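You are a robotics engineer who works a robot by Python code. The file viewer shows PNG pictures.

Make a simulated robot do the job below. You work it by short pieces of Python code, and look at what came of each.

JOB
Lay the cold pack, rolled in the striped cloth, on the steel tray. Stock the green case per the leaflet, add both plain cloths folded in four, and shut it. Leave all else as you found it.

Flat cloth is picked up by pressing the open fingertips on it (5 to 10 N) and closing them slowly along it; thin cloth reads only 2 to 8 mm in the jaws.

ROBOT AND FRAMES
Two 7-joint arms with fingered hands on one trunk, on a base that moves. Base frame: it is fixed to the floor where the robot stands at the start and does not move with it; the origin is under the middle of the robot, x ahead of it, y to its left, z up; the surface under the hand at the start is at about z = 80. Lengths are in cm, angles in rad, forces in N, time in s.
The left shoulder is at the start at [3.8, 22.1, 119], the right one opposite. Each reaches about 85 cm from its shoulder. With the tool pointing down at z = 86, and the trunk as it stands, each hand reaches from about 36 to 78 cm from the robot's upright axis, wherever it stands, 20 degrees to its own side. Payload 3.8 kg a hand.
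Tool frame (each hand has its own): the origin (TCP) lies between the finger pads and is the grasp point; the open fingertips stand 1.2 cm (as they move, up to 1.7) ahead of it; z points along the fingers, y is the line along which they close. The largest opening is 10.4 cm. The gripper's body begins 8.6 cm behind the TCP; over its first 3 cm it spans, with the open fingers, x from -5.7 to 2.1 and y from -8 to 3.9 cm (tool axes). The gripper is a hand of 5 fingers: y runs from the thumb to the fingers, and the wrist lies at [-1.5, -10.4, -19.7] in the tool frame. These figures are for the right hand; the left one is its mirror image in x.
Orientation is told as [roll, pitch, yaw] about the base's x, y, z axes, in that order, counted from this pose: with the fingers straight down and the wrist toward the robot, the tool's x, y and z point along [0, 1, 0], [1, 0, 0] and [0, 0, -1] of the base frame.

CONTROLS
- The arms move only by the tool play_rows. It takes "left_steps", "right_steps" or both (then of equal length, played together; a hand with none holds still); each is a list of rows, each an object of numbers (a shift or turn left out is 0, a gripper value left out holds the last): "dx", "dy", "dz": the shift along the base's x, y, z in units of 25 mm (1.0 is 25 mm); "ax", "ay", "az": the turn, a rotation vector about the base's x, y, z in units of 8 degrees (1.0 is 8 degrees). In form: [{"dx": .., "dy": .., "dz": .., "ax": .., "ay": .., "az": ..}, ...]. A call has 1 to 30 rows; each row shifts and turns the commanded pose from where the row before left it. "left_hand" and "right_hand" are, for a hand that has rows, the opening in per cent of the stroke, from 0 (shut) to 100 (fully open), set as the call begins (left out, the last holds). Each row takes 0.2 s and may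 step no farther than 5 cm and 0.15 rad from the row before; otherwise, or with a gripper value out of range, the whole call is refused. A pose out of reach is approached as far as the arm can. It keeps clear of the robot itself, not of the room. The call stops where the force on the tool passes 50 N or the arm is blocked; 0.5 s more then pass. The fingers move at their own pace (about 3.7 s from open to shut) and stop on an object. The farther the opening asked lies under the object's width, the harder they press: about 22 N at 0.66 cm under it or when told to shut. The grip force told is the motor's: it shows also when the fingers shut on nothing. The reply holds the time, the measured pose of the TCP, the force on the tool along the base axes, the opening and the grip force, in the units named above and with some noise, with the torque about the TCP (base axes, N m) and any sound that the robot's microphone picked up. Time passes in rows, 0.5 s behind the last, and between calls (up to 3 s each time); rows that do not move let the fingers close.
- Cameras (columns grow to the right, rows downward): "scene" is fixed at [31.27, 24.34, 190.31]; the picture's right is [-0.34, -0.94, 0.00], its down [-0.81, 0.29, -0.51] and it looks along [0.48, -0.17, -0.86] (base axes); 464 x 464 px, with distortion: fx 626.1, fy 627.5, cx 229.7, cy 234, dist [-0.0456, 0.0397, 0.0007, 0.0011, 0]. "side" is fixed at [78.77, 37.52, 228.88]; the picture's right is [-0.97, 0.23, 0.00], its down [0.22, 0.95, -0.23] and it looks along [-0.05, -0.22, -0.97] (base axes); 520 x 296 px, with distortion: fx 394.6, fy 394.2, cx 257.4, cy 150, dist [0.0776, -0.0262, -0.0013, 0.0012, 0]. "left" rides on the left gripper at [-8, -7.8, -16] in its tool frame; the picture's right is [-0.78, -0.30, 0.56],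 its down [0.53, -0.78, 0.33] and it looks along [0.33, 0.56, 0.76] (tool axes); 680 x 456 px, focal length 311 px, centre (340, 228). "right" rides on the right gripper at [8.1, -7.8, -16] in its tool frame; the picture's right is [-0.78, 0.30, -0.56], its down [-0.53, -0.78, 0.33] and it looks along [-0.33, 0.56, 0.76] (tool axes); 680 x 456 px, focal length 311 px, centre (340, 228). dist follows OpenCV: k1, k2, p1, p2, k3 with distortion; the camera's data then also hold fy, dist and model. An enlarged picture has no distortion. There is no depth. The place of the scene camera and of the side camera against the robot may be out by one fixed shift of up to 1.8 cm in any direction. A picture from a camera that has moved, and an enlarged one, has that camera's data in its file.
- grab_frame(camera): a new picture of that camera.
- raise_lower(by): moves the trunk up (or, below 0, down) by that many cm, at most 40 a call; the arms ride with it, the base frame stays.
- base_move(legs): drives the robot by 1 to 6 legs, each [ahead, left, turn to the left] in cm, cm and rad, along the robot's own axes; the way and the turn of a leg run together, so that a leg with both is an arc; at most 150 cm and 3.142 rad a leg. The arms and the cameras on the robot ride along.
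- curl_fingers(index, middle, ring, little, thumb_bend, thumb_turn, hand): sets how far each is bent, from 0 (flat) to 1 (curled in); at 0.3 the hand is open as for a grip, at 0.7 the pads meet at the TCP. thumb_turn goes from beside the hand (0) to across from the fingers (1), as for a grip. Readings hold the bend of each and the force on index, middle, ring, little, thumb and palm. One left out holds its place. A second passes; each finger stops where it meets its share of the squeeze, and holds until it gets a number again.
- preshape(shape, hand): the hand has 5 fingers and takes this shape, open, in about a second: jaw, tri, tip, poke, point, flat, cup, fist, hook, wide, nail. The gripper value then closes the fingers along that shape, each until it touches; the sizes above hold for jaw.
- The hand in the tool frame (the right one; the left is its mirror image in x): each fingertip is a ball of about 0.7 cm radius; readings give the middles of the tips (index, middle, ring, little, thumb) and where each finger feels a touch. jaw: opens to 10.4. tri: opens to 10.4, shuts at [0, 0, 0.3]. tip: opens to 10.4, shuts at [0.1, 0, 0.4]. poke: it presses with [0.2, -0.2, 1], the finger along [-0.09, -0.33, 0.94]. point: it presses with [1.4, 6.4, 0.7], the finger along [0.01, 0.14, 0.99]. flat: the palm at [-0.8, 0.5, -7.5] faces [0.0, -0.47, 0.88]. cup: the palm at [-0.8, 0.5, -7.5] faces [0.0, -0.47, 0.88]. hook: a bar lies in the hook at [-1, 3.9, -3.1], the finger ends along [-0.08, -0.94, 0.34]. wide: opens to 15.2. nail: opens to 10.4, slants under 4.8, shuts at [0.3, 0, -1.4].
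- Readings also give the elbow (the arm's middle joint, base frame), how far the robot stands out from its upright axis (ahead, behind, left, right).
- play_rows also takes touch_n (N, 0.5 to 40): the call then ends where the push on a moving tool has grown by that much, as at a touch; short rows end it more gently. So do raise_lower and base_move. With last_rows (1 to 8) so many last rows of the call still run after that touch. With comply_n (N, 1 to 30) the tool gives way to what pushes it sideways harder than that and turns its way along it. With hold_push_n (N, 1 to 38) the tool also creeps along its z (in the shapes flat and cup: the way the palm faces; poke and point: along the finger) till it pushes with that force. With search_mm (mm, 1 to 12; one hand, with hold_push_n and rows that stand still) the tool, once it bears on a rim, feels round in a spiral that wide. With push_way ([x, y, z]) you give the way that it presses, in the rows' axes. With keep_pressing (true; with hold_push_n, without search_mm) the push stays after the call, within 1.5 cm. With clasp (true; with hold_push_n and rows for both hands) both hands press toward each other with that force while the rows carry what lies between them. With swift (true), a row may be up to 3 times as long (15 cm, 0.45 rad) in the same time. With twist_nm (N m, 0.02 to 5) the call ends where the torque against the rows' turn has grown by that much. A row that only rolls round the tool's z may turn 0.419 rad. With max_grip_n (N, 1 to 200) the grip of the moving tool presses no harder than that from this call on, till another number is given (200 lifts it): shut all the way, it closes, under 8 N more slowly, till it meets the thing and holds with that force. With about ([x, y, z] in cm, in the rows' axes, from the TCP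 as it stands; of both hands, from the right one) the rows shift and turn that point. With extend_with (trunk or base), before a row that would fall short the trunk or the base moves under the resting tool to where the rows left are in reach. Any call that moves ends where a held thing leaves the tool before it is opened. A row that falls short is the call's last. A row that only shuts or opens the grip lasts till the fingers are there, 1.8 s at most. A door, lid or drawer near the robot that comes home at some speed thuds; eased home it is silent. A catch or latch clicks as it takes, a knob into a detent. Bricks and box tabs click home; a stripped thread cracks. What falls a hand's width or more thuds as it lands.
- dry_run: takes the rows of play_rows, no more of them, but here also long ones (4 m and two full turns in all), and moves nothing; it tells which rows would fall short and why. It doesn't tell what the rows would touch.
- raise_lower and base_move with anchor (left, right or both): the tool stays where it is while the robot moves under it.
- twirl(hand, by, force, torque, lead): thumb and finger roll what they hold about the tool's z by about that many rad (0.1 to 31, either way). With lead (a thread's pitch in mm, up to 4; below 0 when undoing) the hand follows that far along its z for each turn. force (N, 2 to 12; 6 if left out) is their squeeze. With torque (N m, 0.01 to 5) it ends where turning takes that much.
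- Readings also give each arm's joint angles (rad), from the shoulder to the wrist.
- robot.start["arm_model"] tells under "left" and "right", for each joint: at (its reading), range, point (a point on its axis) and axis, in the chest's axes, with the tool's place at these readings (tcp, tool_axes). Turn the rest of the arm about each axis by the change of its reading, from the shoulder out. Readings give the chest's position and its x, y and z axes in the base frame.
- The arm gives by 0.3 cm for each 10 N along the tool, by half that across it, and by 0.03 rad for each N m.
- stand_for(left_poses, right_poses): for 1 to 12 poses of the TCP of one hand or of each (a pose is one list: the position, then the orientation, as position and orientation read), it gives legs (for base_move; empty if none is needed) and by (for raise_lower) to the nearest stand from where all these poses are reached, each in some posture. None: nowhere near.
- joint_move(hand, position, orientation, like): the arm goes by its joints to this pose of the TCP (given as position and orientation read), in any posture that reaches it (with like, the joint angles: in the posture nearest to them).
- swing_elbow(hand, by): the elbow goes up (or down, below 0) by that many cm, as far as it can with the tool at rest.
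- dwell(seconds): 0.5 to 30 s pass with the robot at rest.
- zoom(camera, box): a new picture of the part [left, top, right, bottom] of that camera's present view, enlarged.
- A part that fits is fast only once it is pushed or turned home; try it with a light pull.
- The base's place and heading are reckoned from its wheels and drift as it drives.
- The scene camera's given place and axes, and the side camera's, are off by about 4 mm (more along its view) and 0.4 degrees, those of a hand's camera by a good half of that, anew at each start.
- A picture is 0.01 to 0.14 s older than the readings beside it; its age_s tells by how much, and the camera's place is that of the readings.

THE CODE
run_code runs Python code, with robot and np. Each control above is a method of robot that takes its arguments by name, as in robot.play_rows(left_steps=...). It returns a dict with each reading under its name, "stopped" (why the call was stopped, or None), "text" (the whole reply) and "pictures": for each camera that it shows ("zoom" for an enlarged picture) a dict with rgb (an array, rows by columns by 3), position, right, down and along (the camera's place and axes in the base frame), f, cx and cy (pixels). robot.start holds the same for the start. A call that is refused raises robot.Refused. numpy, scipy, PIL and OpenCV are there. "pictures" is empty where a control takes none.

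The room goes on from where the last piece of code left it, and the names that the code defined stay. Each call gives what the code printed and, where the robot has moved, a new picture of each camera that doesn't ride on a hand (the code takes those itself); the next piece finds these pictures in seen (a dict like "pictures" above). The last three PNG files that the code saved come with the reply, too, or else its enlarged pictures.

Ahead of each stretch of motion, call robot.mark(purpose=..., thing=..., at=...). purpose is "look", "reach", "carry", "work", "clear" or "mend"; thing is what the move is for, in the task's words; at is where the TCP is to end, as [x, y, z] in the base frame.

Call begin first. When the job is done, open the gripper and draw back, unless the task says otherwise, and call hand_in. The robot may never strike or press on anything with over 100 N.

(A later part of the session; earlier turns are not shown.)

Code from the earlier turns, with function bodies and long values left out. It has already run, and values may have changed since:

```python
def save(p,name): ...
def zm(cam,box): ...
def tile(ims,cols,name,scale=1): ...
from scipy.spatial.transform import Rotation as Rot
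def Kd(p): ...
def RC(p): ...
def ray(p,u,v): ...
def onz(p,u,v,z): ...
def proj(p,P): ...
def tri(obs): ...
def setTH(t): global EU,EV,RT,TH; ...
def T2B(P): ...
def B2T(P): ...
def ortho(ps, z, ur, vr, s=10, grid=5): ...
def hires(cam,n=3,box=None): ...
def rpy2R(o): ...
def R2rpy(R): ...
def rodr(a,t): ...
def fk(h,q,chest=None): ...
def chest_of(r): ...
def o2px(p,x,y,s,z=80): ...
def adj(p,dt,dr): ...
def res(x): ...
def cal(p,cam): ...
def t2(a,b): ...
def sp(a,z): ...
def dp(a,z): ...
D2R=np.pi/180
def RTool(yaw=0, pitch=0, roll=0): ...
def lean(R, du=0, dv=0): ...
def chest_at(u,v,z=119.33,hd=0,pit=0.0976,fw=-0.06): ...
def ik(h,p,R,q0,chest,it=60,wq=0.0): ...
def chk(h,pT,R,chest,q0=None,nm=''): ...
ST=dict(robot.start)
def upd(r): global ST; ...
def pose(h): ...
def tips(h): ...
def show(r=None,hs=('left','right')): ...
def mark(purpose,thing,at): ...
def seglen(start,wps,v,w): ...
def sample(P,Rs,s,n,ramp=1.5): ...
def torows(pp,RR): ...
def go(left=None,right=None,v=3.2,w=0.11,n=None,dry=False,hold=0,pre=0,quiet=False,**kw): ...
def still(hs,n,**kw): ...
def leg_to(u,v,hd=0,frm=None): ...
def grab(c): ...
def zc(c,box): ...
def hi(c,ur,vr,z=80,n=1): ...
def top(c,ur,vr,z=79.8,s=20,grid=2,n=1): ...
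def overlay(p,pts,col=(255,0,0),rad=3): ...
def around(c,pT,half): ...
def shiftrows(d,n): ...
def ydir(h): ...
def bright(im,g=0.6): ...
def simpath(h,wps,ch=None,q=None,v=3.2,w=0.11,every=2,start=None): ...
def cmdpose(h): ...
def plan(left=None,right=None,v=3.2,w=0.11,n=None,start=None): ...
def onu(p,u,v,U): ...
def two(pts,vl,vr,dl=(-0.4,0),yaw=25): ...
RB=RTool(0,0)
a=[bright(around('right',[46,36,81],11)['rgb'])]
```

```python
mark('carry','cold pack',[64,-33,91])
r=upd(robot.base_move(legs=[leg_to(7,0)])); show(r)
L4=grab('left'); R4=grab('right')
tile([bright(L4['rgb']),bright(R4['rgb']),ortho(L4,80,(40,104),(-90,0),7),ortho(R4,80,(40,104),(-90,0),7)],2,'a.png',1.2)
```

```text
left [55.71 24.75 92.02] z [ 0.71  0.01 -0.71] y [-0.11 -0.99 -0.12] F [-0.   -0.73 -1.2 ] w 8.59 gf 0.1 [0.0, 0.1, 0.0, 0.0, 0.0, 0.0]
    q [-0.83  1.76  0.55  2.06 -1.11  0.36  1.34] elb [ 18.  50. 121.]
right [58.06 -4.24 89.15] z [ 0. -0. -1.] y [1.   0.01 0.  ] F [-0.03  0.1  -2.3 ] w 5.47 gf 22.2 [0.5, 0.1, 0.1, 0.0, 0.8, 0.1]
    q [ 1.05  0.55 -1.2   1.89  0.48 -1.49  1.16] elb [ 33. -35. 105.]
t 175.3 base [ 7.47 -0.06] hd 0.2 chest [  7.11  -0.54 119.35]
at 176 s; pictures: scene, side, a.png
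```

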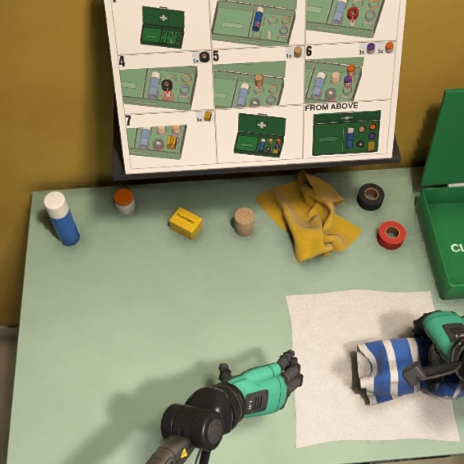

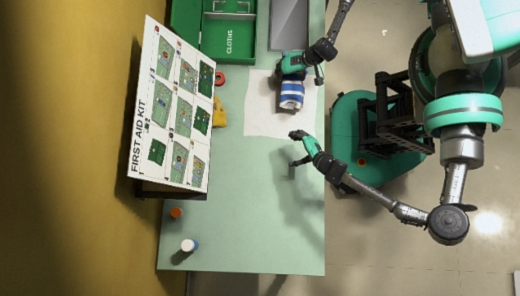

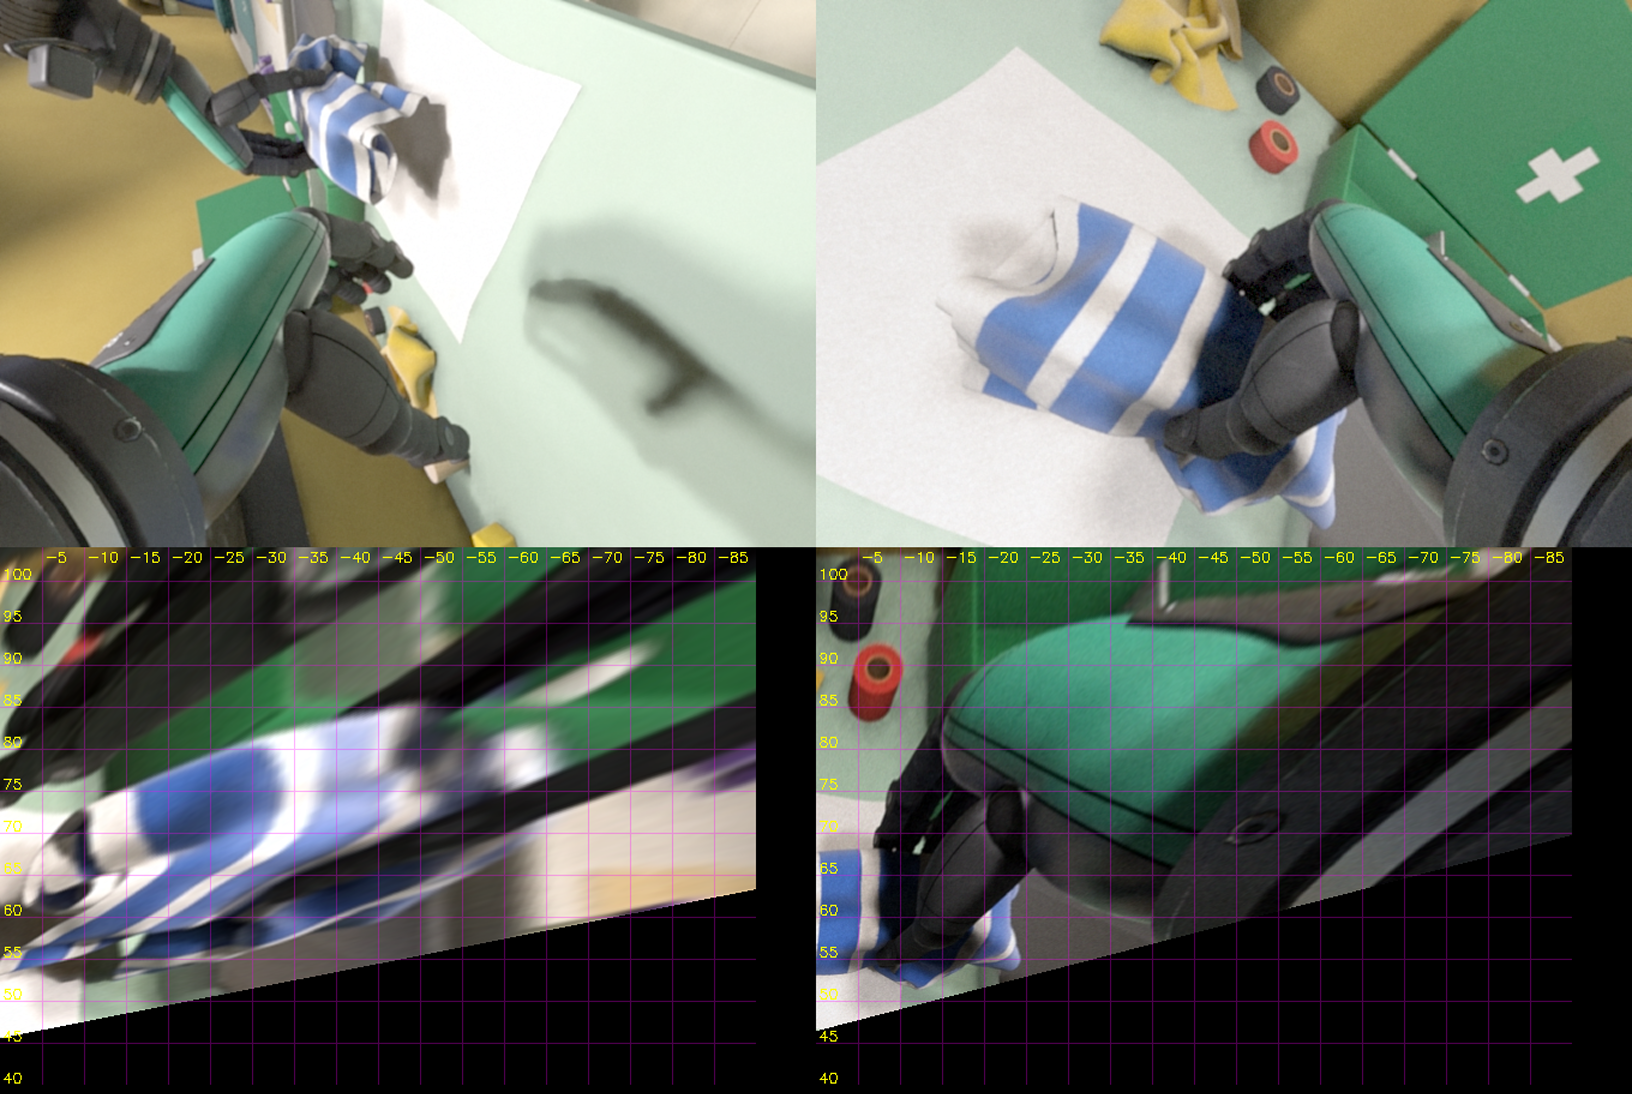

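```python
Rw=[([59.5,-9,91.3],RB),([65,-28,91.3],RB),([66.8,-33.0,89.3],RB)]
go(right=Rw,dry=True)
r=go(right=Rw,v=2.8)
tile([bright(around('right',pose('right')[0]-[0,0,4],16)['rgb']),bright(around('left',pose('right')[0]-[2,0,4],14)['rgb']),around('side',[60,-30,85],17)['rgb'],top('right',(44,76),(-50,-14),z=82,s=14)],2,'a.png',1.2)
```

```text
12 rows; ['every row is in reach']
  > right joints allow a turn about the tool's z of: [2.269, -1.571]
right [ 66.79 -32.91  89.31] z [-0. -0. -1.] y [ 1. -0. -0.] F [ 0.1   0.03 -2.5 ] w 5.47 gf 21.9 [0.5, 0.3, 0.2, 0.0, 0.6, 0.0]
    q [ 1.    1.04 -0.98  1.59  0.93 -1.    0.55] elb [ 26. -46. 110.]
t 181.7 base [ 7.47 -0.01] hd 0.2 chest [  7.1   -0.37 119.37]
at 182 s; pictures: scene, side, a.png
```

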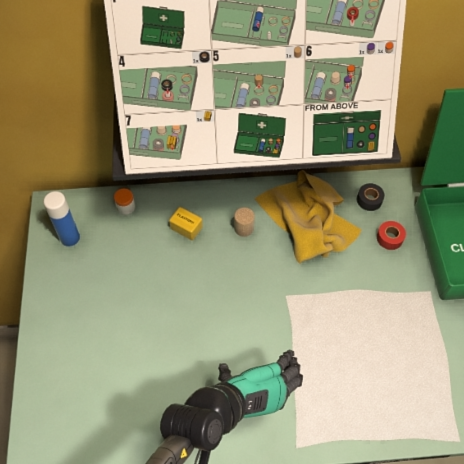

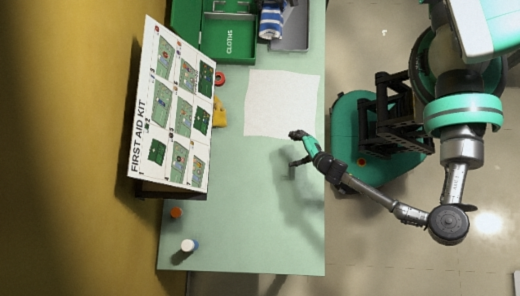

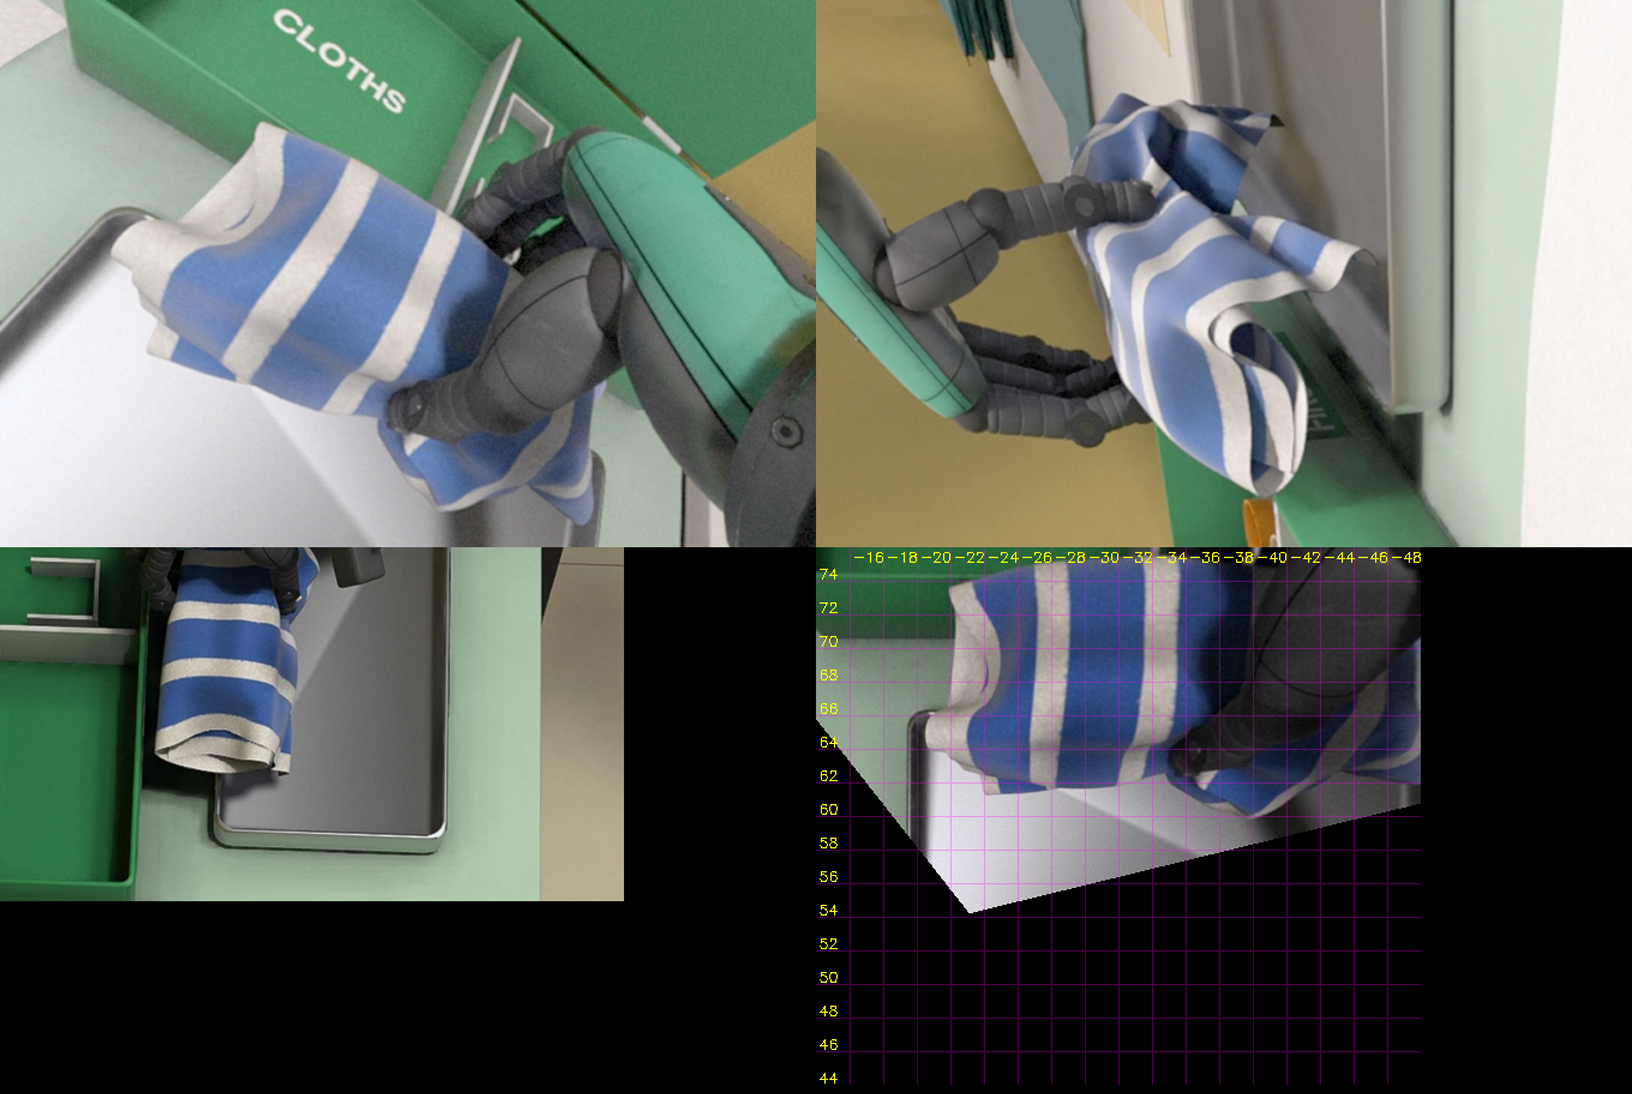

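```python
mark('carry','cold pack',[59.2,-33.5,82])
r=go(right=[([66.0,-33.3,86.7],RB),([63.6,-33.5,85.3],RB),([61.0,-33.5,84.1],RB),([59.2,-33.5,83.1],RB)],v=0.9)
a=[bright(around('right',pose('right')[0]-[0,0,1],14)['rgb']),bright(around('left',pose('right')[0]-[1,-6,1],10)['rgb'])]
r=go(right=[([59.1,-33.5,81.6],RB)],v=0.5,touch_n=3)
tile(a+[bright(around('right',pose('right')[0]-[0,0,1],14)['rgb']),bright(around('left',pose('right')[0]-[1,-6,1],10)['rgb']),around('side',[60,-30,82],17)['rgb']],2,'a.png',1.1)
```

```text
> right joints allow a turn about the tool's z of: [2.618, -2.967]
right [ 59.18 -33.45  83.14] z [ 0. -0. -1.] y [1. 0. 0.] F [-0.17 -0.15 -2.3 ] w 5.47 gf 21.4 [0.5, 0.3, 0.2, 0.1, 0.6, 0.0]
    q [ 0.78  1.24 -1.    1.83  0.8  -0.84  0.76] elb [ 20. -49. 111.]
t 185.5 base [ 7.47 -0.01] hd 0.2 chest [  7.1   -0.38 119.37]
STOPPED: stopped in row 5 (right hand): the force on the tool changed by as much as was asked; the commanded pose now lies on the row's line, as far along as the tool got
  > right joints allow a turn about the tool's z of: [2.618, -2.967]
  > stopped in row 5 (right hand): the force on the tool changed by as much as was asked; the commanded pose now lies on the row's line, as far along as the tool got
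right [ 59.14 -33.55  82.34] z [ 0.  0. -1.] y [ 1. -0. -0.] F [-0.62  0.35 -1.1 ] w 5.47 gf 21.6 [0.6, 0.3, 0.2, 0.0, 0.6, 0.1]
    q [ 0.76  1.23 -1.    1.81  0.8  -0.81  0.76] elb [ 20. -49. 110.]
t 187.2 base [ 7.47 -0.02] hd 0.2 chest [  7.1   -0.37 119.36]
at 188 s; pictures: scene, side, a.png
```

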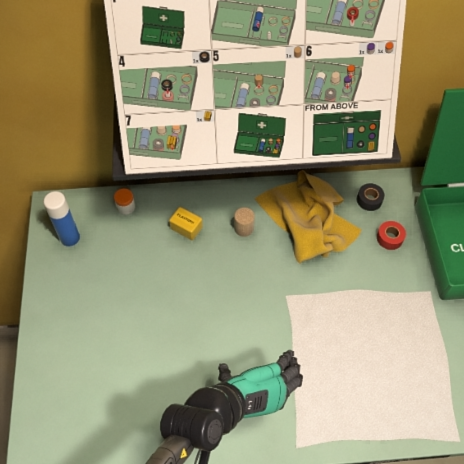

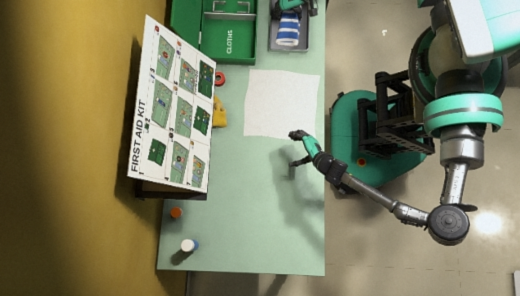

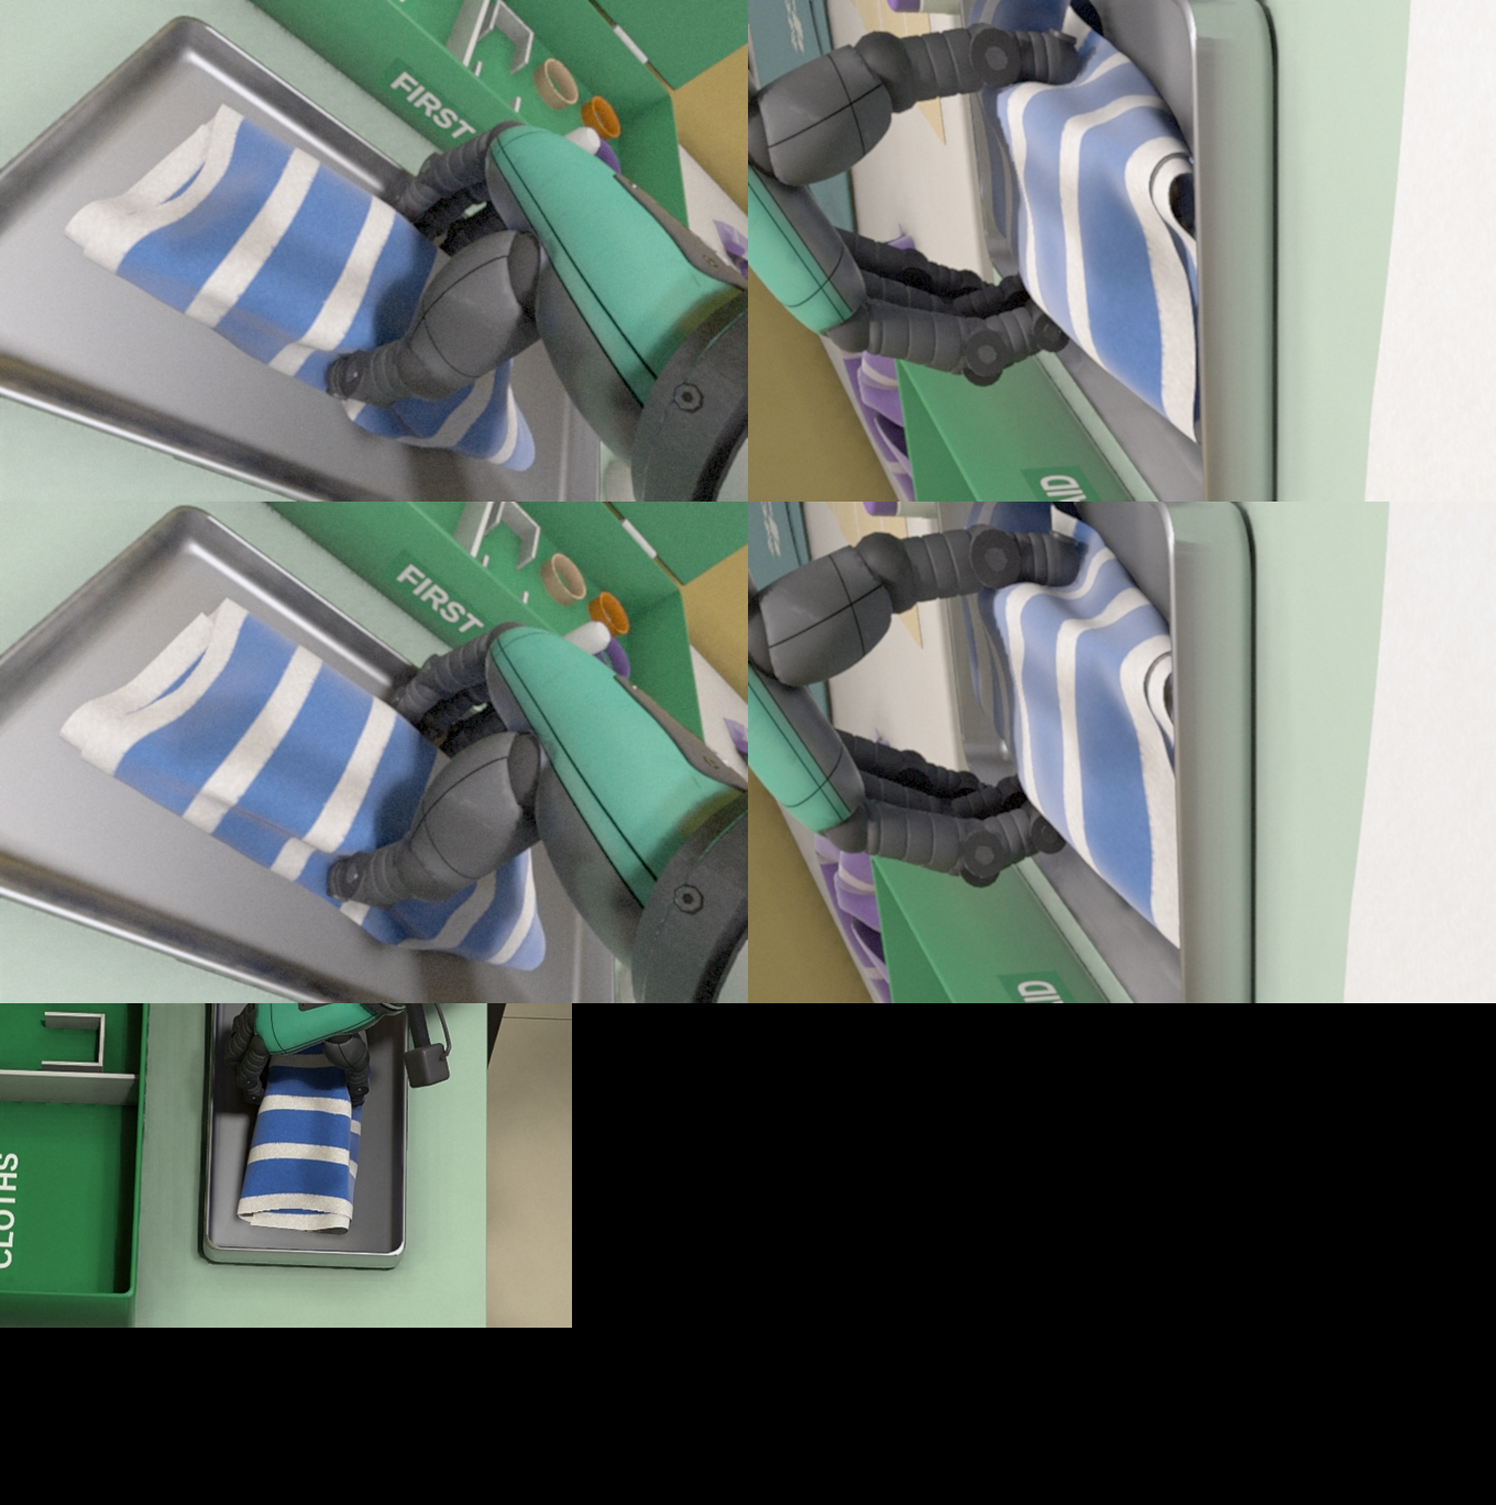

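```python
mark('clear','cold pack',[58,-42,99])
r=go(right=[([58.6,-33.6,87],RB)],pre=1,right_hand=100,v=2,quiet=True)
r=go(right=[([58,-44,99],RTool(-28,0))])
R5=grab('right'); L5=grab('left')
tile([bright(R5['rgb'],0.8),bright(zc('left',[130,0,400,150])['rgb'],0.8),ortho(R5,80,(40,104),(-110,-14),7),around('side',[60,-30,82],17)['rgb']],2,'a.png',1.25)
```

```text
> right joints allow a turn about the tool's z of: [2.618, -2.443]
right [ 57.99 -44.05  99.01] z [ 0.    0.01 -1.  ] y [ 0.88 -0.47  0.  ] F [ 0.19  0.05 -0.3 ] w 9.62 gf 0.0 [0.1, 0.0, 0.0, 0.0, 0.0, 0.0]
    q [ 0.93  1.45 -0.79  1.9   0.99 -1.24  0.98] elb [ 17. -51. 117.]
t 191.5 base [ 7.47 -0.01] hd 0.2 chest [  7.08  -0.36 119.37]
at 192 s; pictures: scene, side, a.png
```

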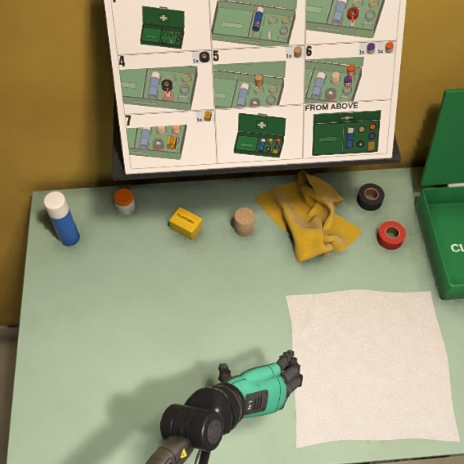

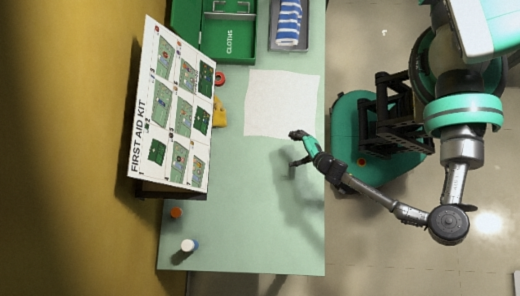

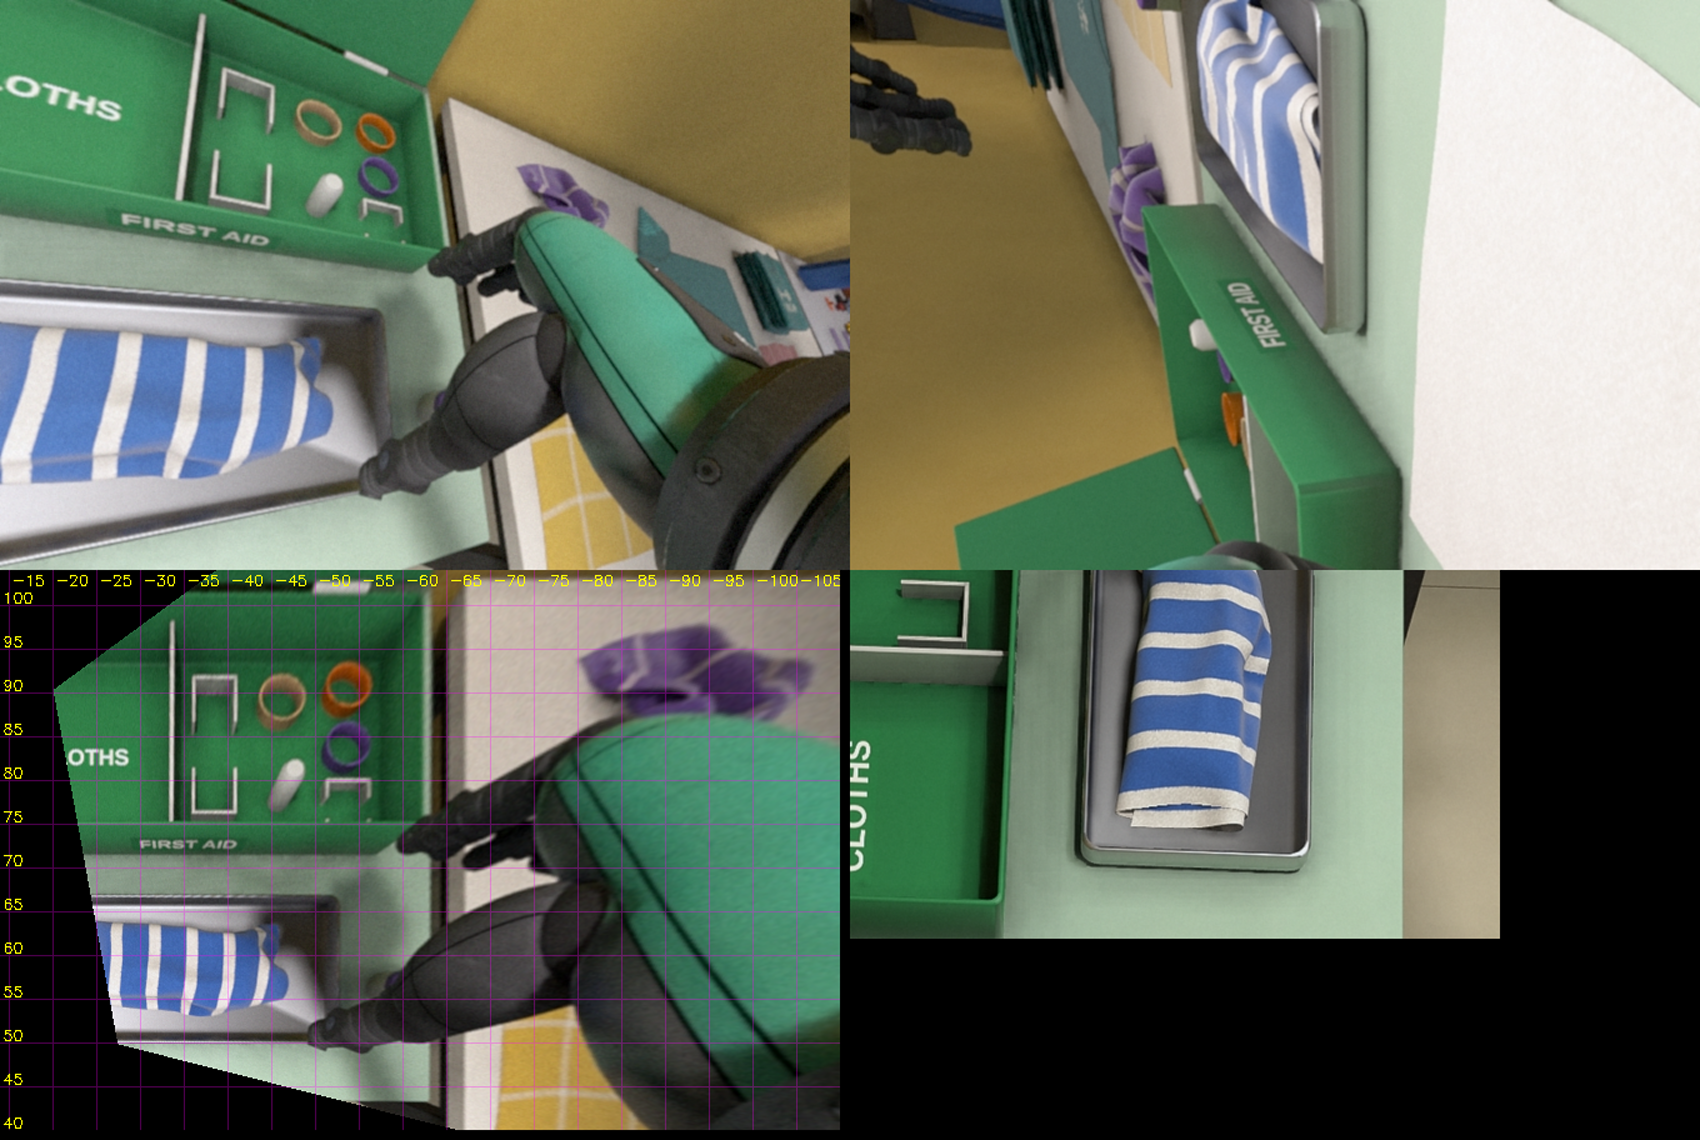

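```python
ZC1=zc('right',[130,30,350,200]); ZC1b=zc('right',[220,60,340,200])
tile([ZC1['rgb'],bright(zc('right',[280,260,480,456])['rgb']),ortho([R5,ZC1],82.2,(68,98),(-62,-28),20,2),bright(zc('left',[100,0,300,60])['rgb'])],2,'a.png',1.2)
tile([ortho([L5,R5],80,(-10,110),(-150,-10),5,10),ortho([grab('side')],0,(-60,110),(-130,10),4,10)],2,'b.png',1.1)
```

```text
at 196 s; pictures: a.png, b.png
```

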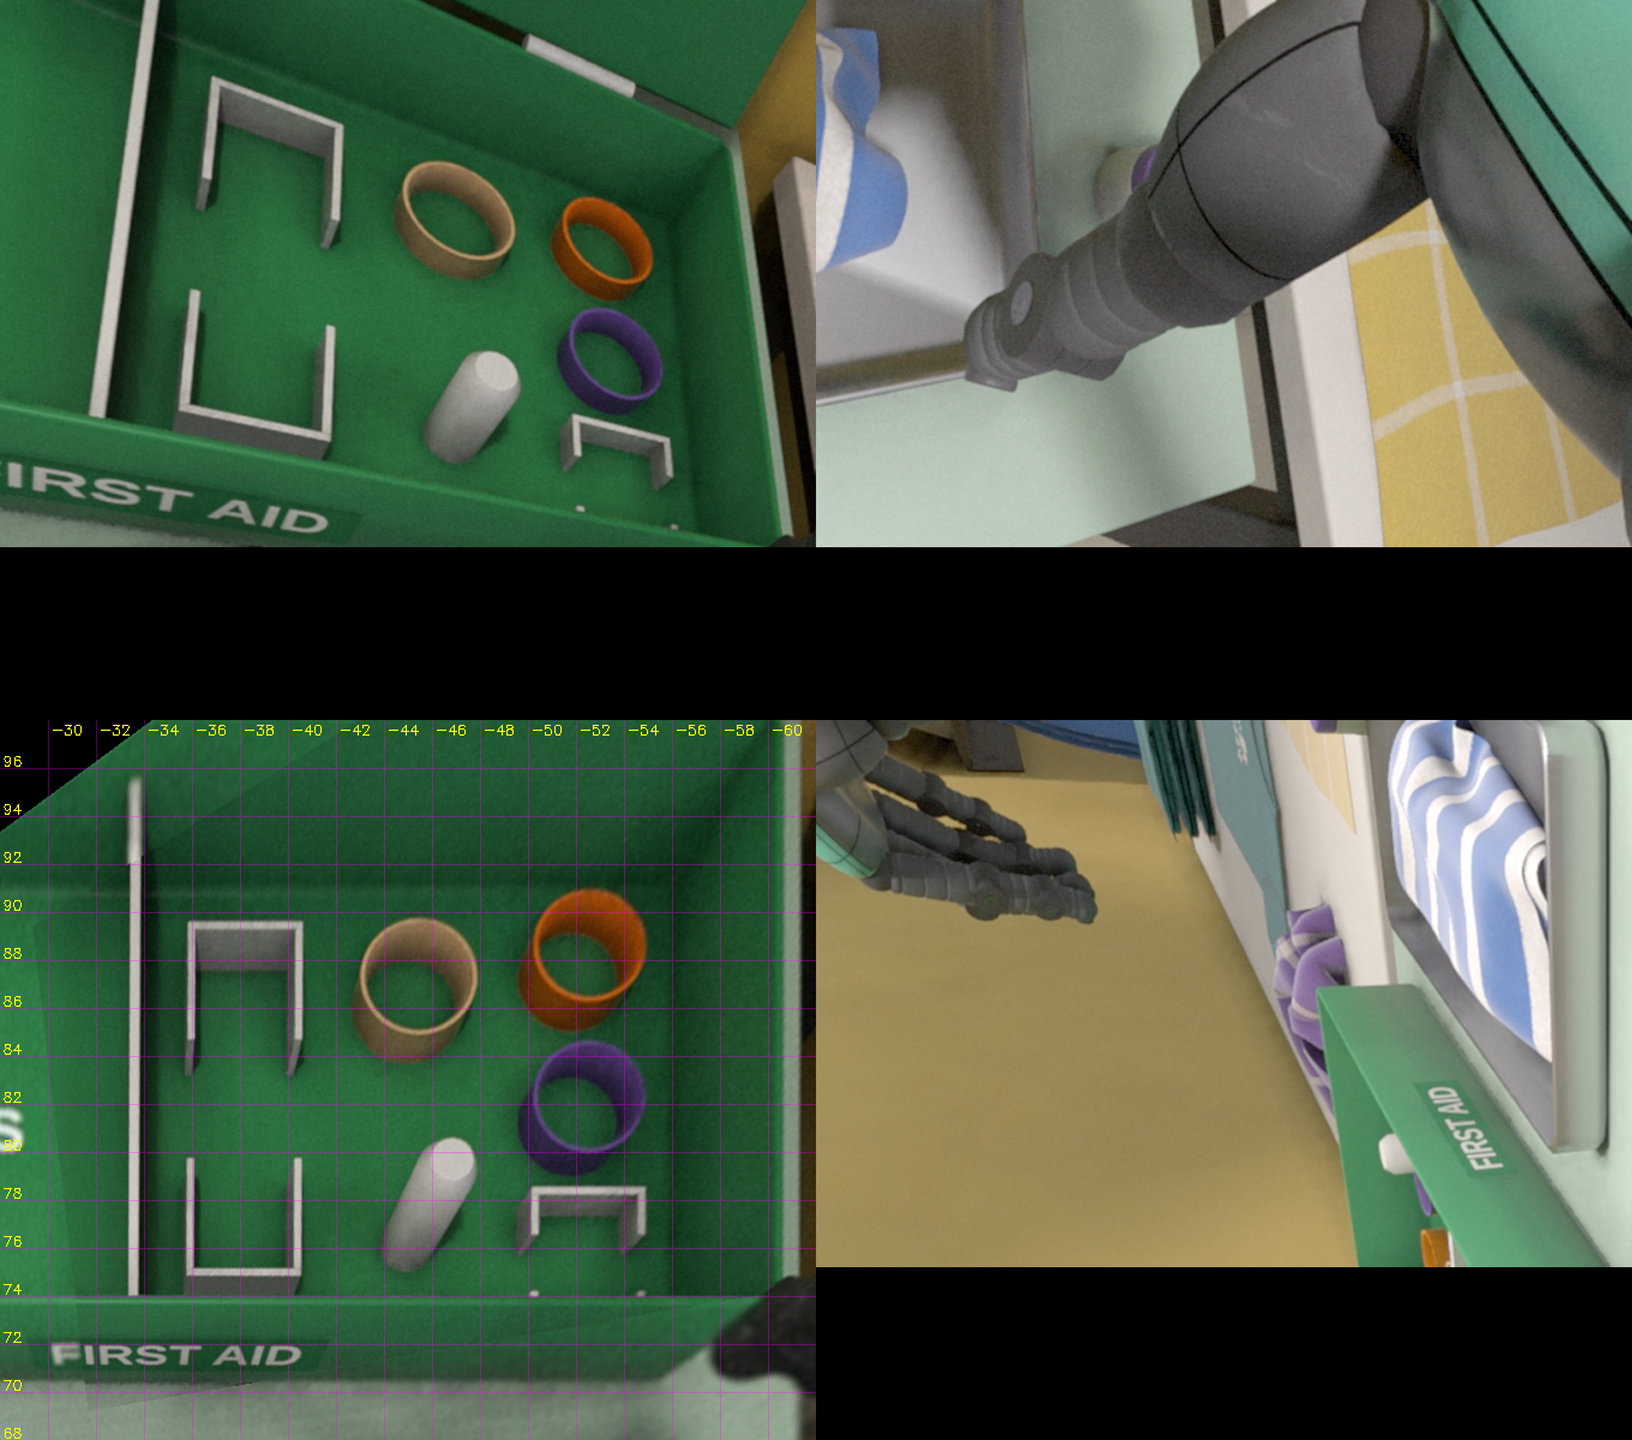

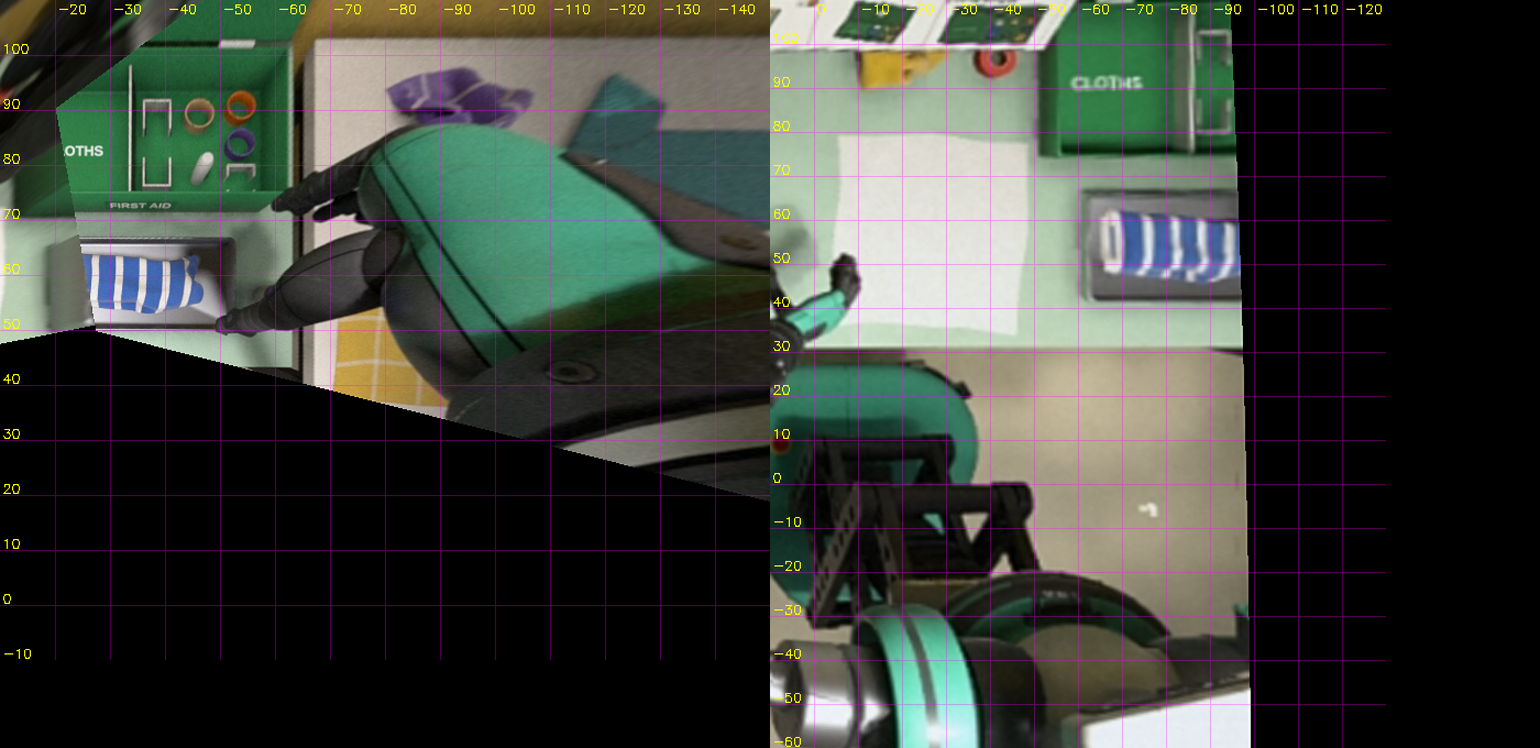

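```python
for U in (78,80,82,84,86,88,91):
    p,R=pose('right'); R1_=RTool(0); d=T2B(np.array([U,-21,83])-p)/2.5; a=Rot.from_matrix(R1_@R.T).as_rotvec()/(8*D2R)
    r=robot.dry_run(right_steps=[dict(zip(('dx','dy','dz','ax','ay','az'),map(float,np.r_[d,a])))])
    print(U-7.1,r['text'].split('\n')[0][:330])
def Raxes(z,y):
    z=np.array(z,float); z/=np.linalg.norm(z); y=np.array(y,float); y-=z*(y@z); y/=np.linalg.norm(y)
    return RT@np.stack([np.cross(y,z),y,z],1)
def Rside(yaw,beta): # left hand, index down
    return rodr(np.array([0,0,1.]),yaw*D2R)@lean(RTool(-90),90-beta)
QI=np.array([0.43,0.56,-0.87,2.02,0.42,-0.76,-0.73])
for base in [(19,40,0),(17,38,-15),(19,42,-10)]:
  for zc_ in (119.3,109):
    ch=chest_at(base[0],base[1],zc_,base[2]); print(base,zc_)
    chk('left',[90.75,58.45,86.2],Rside(-18,0),ch,QI,'pick0')
    chk('left',[90.75,58.45,86.2],Rside(5,18),ch,QI,'pick18')
    chk('right',[90.3,23.3,83.8],RTool(10,8),ch,None,'band')
for base in [(19,-28,-15),(18,-32,-25),(18,-35,-40)]:
  for zc_ in (119.3,109):
    ch=chest_at(base[0],base[1],zc_,base[2]); print(base,zc_)
    chk('left',[81.8,-38.15,82.4],lean(RTool(-90),0),ch,QI,'place0')
    chk('left',[81.8,-38.15,82.4],lean(RTool(-90),-18),ch,QI,'place18')
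    chk('right',[87.35,-45.45,84.3],RTool(0,8),ch,None,'band')
```

```text
70.9 every row is in reach
72.9 every row is in reach
74.9 right hand would fall short: row 1 (row 1: the arm is stretched; short by 0.3 cm and 0.0 rad; the last pose is in reach with the trunk moved by -10.0 cm; with extend_with the robot looks for a place from which the rows are in reach)
76.9 right hand would fall short: row 1 (row 1: the arm is stretched; short by 2.8 cm and 0.035 rad; the last pose is in reach with the trunk moved by -15.0 cm; with extend_with the robot looks for a place from which the rows are in reach)
78.9 right hand would fall short: row 1 (row 1: the arm is stretched; short by 5.1 cm and 0.052 rad; the last pose is in reach with the trunk moved by -20.0 cm; with extend_with the robot looks for a place from which the rows are in reach)
80.9 right hand would fall short: row 1 (row 1: the arm is stretched; short by 7.6 cm and 0.087 rad; the last pose is in reach with the trunk moved by -25.0 cm; with extend_with the robot looks for a place from which the rows are in reach)
83.9 right hand would fall short: row 1 (row 1: the arm is stretched; short by 10.9 cm and 0.122 rad; the last pose is in reach with the trunk moved by -20.0 cm; with extend_with the robot looks for a place from which the rows are in reach)
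(19, 40, 0) 119.3
pick0 left [90.75 58.45 86.2 ] err 0.0 0.00 q [ 1.06  0.35 -1.1   0.31 -0.14  1.1  -0.54] margin 0.27 j4 elb [ 47.  70. 104.] wr [75. 74. 88.]
pick18 left [90.75 58.45 86.2 ] err 0.0 0.00 q [ 1.08  0.7  -1.39  1.16  0.47  0.15 -0.64] margin 1.11 j2 elb [ 43.  79. 106.] wr [72. 67. 94.]
band right [90.3 23.3 83.8] err 0.0 0.00 q [ 1.03  0.38 -0.86  0.99  0.64 -0.81  0.3 ] margin 0.78 j2 elb [ 47.   9. 104.] wr [ 78.  20. 102.]
(19, 40, 0) 109
pick0 left [90.75 58.45 86.2 ] err 0.0 0.00 q [ 1.07  0.69 -1.14  0.97 -0.15  0.77 -0.33] margin 0.93 j4 elb [44. 79. 96.] wr [75. 74. 88.]
pick18 left [90.75 58.45 86.2 ] err 0.0 0.00 q [ 0.99  0.77 -0.99  1.4   1.43 -0.25 -1.73] margin 1.11 j4 elb [42. 81. 96.] wr [72. 67. 94.]
band right [90.3 23.3 83.8] err 0.0 0.00 q [ 1.18  0.47 -0.9   1.16  0.74 -1.01  0.36] margin 0.87 j2 elb [48.  7. 98.] wr [ 78.  20. 102.]
(17, 38, -15) 119.3
pick0 left [90.75 58.45 86.2 ] err 0.0 0.00 q [ 0.82  0.83 -1.02  0.72  0.09  0.98 -0.6 ] margin 0.69 j4 elb [ 46.  74. 104.] wr [75. 74. 88.]
pick18 left [90.75 58.45 86.2 ] err 0.0 0.00 q [ 0.75  1.06 -1.04  1.33  0.57  0.16 -0.75] margin 1.18 j4 elb [ 44.  79. 107.] wr [72. 67. 94.]
band right [90.3 23.3 83.8] err 2.4 0.04 q [ 1.37 -0.14 -1.5   0.33  1.28 -0.51  0.11] margin 0.26 j2 elb [ 43.  15. 111.] wr [ 75.  19. 102.]
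(17, 38, -15) 109
pick0 left [90.75 58.45 86.2 ] err 0.0 0.00 q [ 0.86  1.09 -1.02  1.14  0.1   0.77 -0.46] margin 1.10 j4 elb [44. 79. 98.] wr [75. 74. 88.]
pick18 left [90.75 58.45 86.2 ] err 0.0 0.00 q [ 1.12  1.26 -1.32  1.56  0.84  0.03 -0.82] margin 0.96 j4 elb [ 44.  82. 103.] wr [72. 67. 94.]
band right [90.3 23.3 83.8] err 1.2 0.01 q [ 1.52 -0.24 -1.26  0.16  1.25 -0.7  -0.06] margin 0.13 j4 elb [ 44.  18. 105.] wr [ 77.  20. 101.]
(19, 42, -10) 119.3
pick0 left [90.75 58.45 86.2 ] err 0.0 0.00 q [ 0.85  0.76 -1.08  0.86  0.07  0.85 -0.62] margin 0.83 j4 elb [ 46.  78. 103.] wr [75. 74. 88.]
pick18 left [90.75 58.45 86.2 ] err 0.0 0.00 q [ 0.77  0.9  -1.01  1.38  0.64  0.04 -0.93] margin 1.14 j4 elb [ 44.  82. 104.] wr [72. 67. 94.]
band right [90.3 23.3 83.8] err 0.0 0.00 q [ 1.23  0.1  -1.07  0.58  0.89 -0.66  0.1 ] margin 0.50 j2 elb [ 46.  14. 108.] wr [ 78.  20. 102.]
(19, 42, -10) 109
pick0 left [90.75 58.45 86.2 ] err 0.0 0.00 q [ 0.94  0.99 -1.1   1.23  0.07  0.65 -0.47] margin 1.20 j4 elb [45. 83. 97.] wr [75. 74. 88.]
pick18 left [90.75 58.45 86.2 ] err 0.0 0.00 q [ 0.86  1.03 -0.94  1.6   0.91 -0.17 -1.1 ] margin 0.91 j4 elb [44. 84. 98.] wr [72. 67. 94.]
band right [90.3 23.3 83.8] err 0.0 0.00 q [ 1.33  0.22 -1.05  0.84  0.88 -0.89  0.21] margin 0.62 j2 elb [ 46.  11. 100.] wr [ 78.  20. 102.]
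(19, -28, -15) 119.3
place0 left [ 81.8  -38.15  82.4 ] err 0.0 0.00 q [ 1.18  0.18 -0.91  0.64  1.43 -1.16 -1.13] margin 0.58 j2 elb [ 55. -12. 107.] wr [ 83. -28. 102.]
place18 left [ 81.8  -38.15  82.4 ] err 2.8 0.07 q [ 1.36  0.1  -1.39  0.29  2.06 -1.27 -1.2 ] margin 0.25 j4 elb [ 56. -15. 111.] wr [ 85. -26. 102.]
band right [ 87.35 -45.45  84.3 ] err 0.0 0.00 q [ 1.22  0.07 -1.19  0.77  0.63 -0.76  0.56] margin 0.47 j2 elb [ 43. -57. 107.] wr [ 74. -47. 102.]
(19, -28, -15) 109
place0 left [ 81.8  -38.15  82.4 ] err 0.0 0.00 q [ 1.31  0.31 -1.    0.87  1.52 -1.27 -0.92] margin 0.71 j2 elb [ 57.  -9. 100.] wr [ 83. -28. 102.]
place18 left [ 81.8  -38.15  82.4 ] err 1.6 0.04 q [ 1.43  0.09 -0.88  0.35  1.57 -1.48 -1.05] margin 0.32 j4 elb [ 56. -15. 103.] wr [ 87. -27. 101.]
band right [ 87.35 -45.45  84.3 ] err 0.0 0.00 q [ 1.36  0.16 -1.19  0.97  0.73 -0.97  0.58] margin 0.56 j2 elb [ 44. -59. 101.] wr [ 74. -47. 102.]
(18, -32, -25) 119.3
place0 left [ 81.8  -38.15  82.4 ] err 0.0 0.00 q [ 0.98  0.59 -0.79  1.04  1.46 -1.18 -1.02] margin 0.83 j6 elb [ 56.  -9. 104.] wr [ 83. -28. 102.]
place18 left [ 81.8  -38.15  82.4 ] err 0.9 0.01 q [ 1.19  0.33 -0.65  0.43  1.43 -1.47 -1.18] margin 0.39 j4 elb [ 58. -18. 108.] wr [ 88. -28. 101.]
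band right [ 87.35 -45.45  84.3 ] err 2.2 0.03 q [ 1.34 -0.31 -1.52  0.39  0.92 -0.59  0.54] margin 0.09 j2 elb [ 40. -54. 111.] wr [ 72. -47. 102.]
(18, -32, -25) 109
place0 left [ 81.8  -38.15  82.4 ] err 0.0 0.00 q [ 1.17  0.71 -0.91  1.19  1.58 -1.26 -0.85] margin 0.74 j6 elb [58. -7. 99.] wr [ 83. -28. 102.]
place18 left [ 81.8  -38.15  82.4 ] err 0.0 0.00 q [ 1.32  0.48 -0.91  0.65  1.7  -1.53 -0.97] margin 0.48 j6 elb [ 59. -14. 101.] wr [ 89. -28. 101.]
band right [ 87.35 -45.45  84.3 ] err 0.6 0.01 q [ 1.54 -0.33 -1.53  0.39  1.14 -0.74  0.44] margin 0.07 j2 elb [ 41. -54. 105.] wr [ 73. -47. 102.]
(18, -35, -40) 119.3
place0 left [ 81.8  -38.15  82.4 ] err 0.0 0.00 q [ 0.47  1.   -0.36  1.39  1.56 -1.13 -0.96] margin 0.87 j6 elb [ 57.  -8. 104.] wr [ 83. -28. 102.]
place18 left [ 81.8  -38.15  82.4 ] err 0.0 0.00 q [ 0.78  0.89 -0.56  0.98  1.73 -1.4  -1.02] margin 0.61 j6 elb [ 60. -13. 105.] wr [ 89. -28. 101.]
band right [ 87.35 -45.45  84.3 ] err 14.5 0.15 q [ 1.24 -0.4  -1.35  0.43  0.64 -0.6   0.52] margin 0.00 j2 elb [ 34. -59. 109.] wr [ 66. -57. 101.]
(18, -35, -40) 109
place0 left [ 81.8  -38.15  82.4 ] err 0.0 0.00 q [ 0.63  1.17 -0.42  1.52  1.67 -1.23 -0.81] margin 0.78 j6 elb [59. -6. 99.] wr [ 83. -28. 102.]
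place18 left [ 81.8  -38.15  82.4 ] err 0.0 0.00 q [ 0.94  1.05 -0.67  1.16  1.85 -1.47 -0.85] margin 0.54 j6 elb [ 61. -11. 100.] wr [ 89. -28. 101.]
band right [ 87.35 -45.45  84.3 ] err 13.3 0.17 q [ 1.56 -0.4  -1.73  0.49  1.19 -0.67  0.59] margin 0.00 j2 elb [ 35. -60. 105.] wr [ 68. -57. 101.]
at 198 s; pictures: scene, side
```

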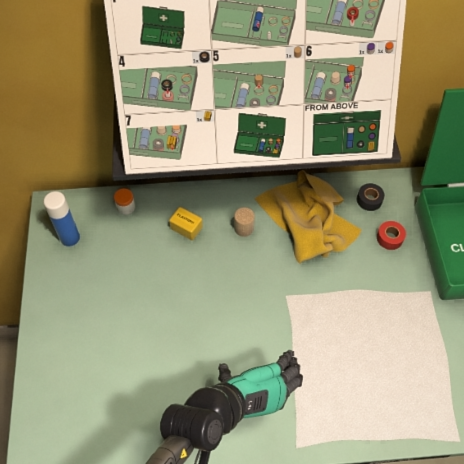

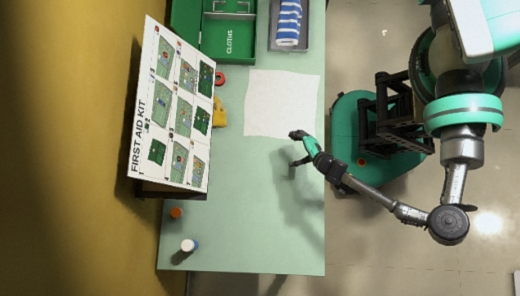

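```python
mark('reach','spray can',[82,62,87])
r=upd(robot.preshape(shape='tri',hand='left')); r=upd(robot.preshape(shape='tri',hand='right'))
print(ST['left_fingertips'],ST['right_fingertips'],ST['left_grip_width'],ST['right_bend'])
r=upd(robot.base_move(legs=[leg_to(18.5,38,-7)])); show(r)
tile([bright(grab('left')['rgb'],0.8),bright(grab('right')['rgb'],0.8),top('left',(80,104),(44,68),s=19),top('right',(78,104),(-14,20),s=17)],2,'a.png',1.1)
ZS=around('scene',[90.7,58.5,87],9); ZD=around('side',[90.7,58.5,87],6); ZB=around('scene',[90.3,23.3,82],4.5)
tile([ZS['rgb'],ZD['rgb'],ZB['rgb']],3,'b.png',1.0)
```

```text
[[-0.82, 5.51, 0.45], [0.81, 5.81, 0.48], [2.51, -0.73, -5.5], [3.73, -0.79, -6.17], [0.03, -5.87, 0.24]] [[0.83, 5.67, 0.43], [-0.88, 5.89, 0.38], [-2.47, -0.81, -5.04], [-3.58, -0.84, -5.44], [0.01, -5.81, 0.1]] 9.79 [0.32, 0.3, 0.92, 0.92, 0.35, 0.97]
left [69.25 57.65 91.95] z [ 0.7  -0.08 -0.71] y [-0.23 -0.97 -0.12] F [ 0.11 -0.39 -1.1 ] w 9.79 gf 0.0 [0.0, 0.0, 0.1, 0.0, 0.1, 0.0]
    q [-0.84  1.76  0.55  2.06 -1.11  0.36  1.34] elb [ 35.  87. 121.]
right [ 63.44 -10.98  99.16] z [ 0.  0. -1.] y [ 0.82 -0.57  0.  ] F [ 0.1   0.03 -0.1 ] w 9.61 gf 0.1 [0.0, 0.1, 0.1, 0.0, 0.0, 0.1]
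    q [ 0.93  1.45 -0.79  1.9   0.99 -1.24  0.98] elb [ 22. -14. 117.]
t 202.2 base [18.27 37.51] hd -6.5 chest [ 18.05  38.4  119.4 ]
at 204 s; pictures: scene, side, a.png, b.png
```

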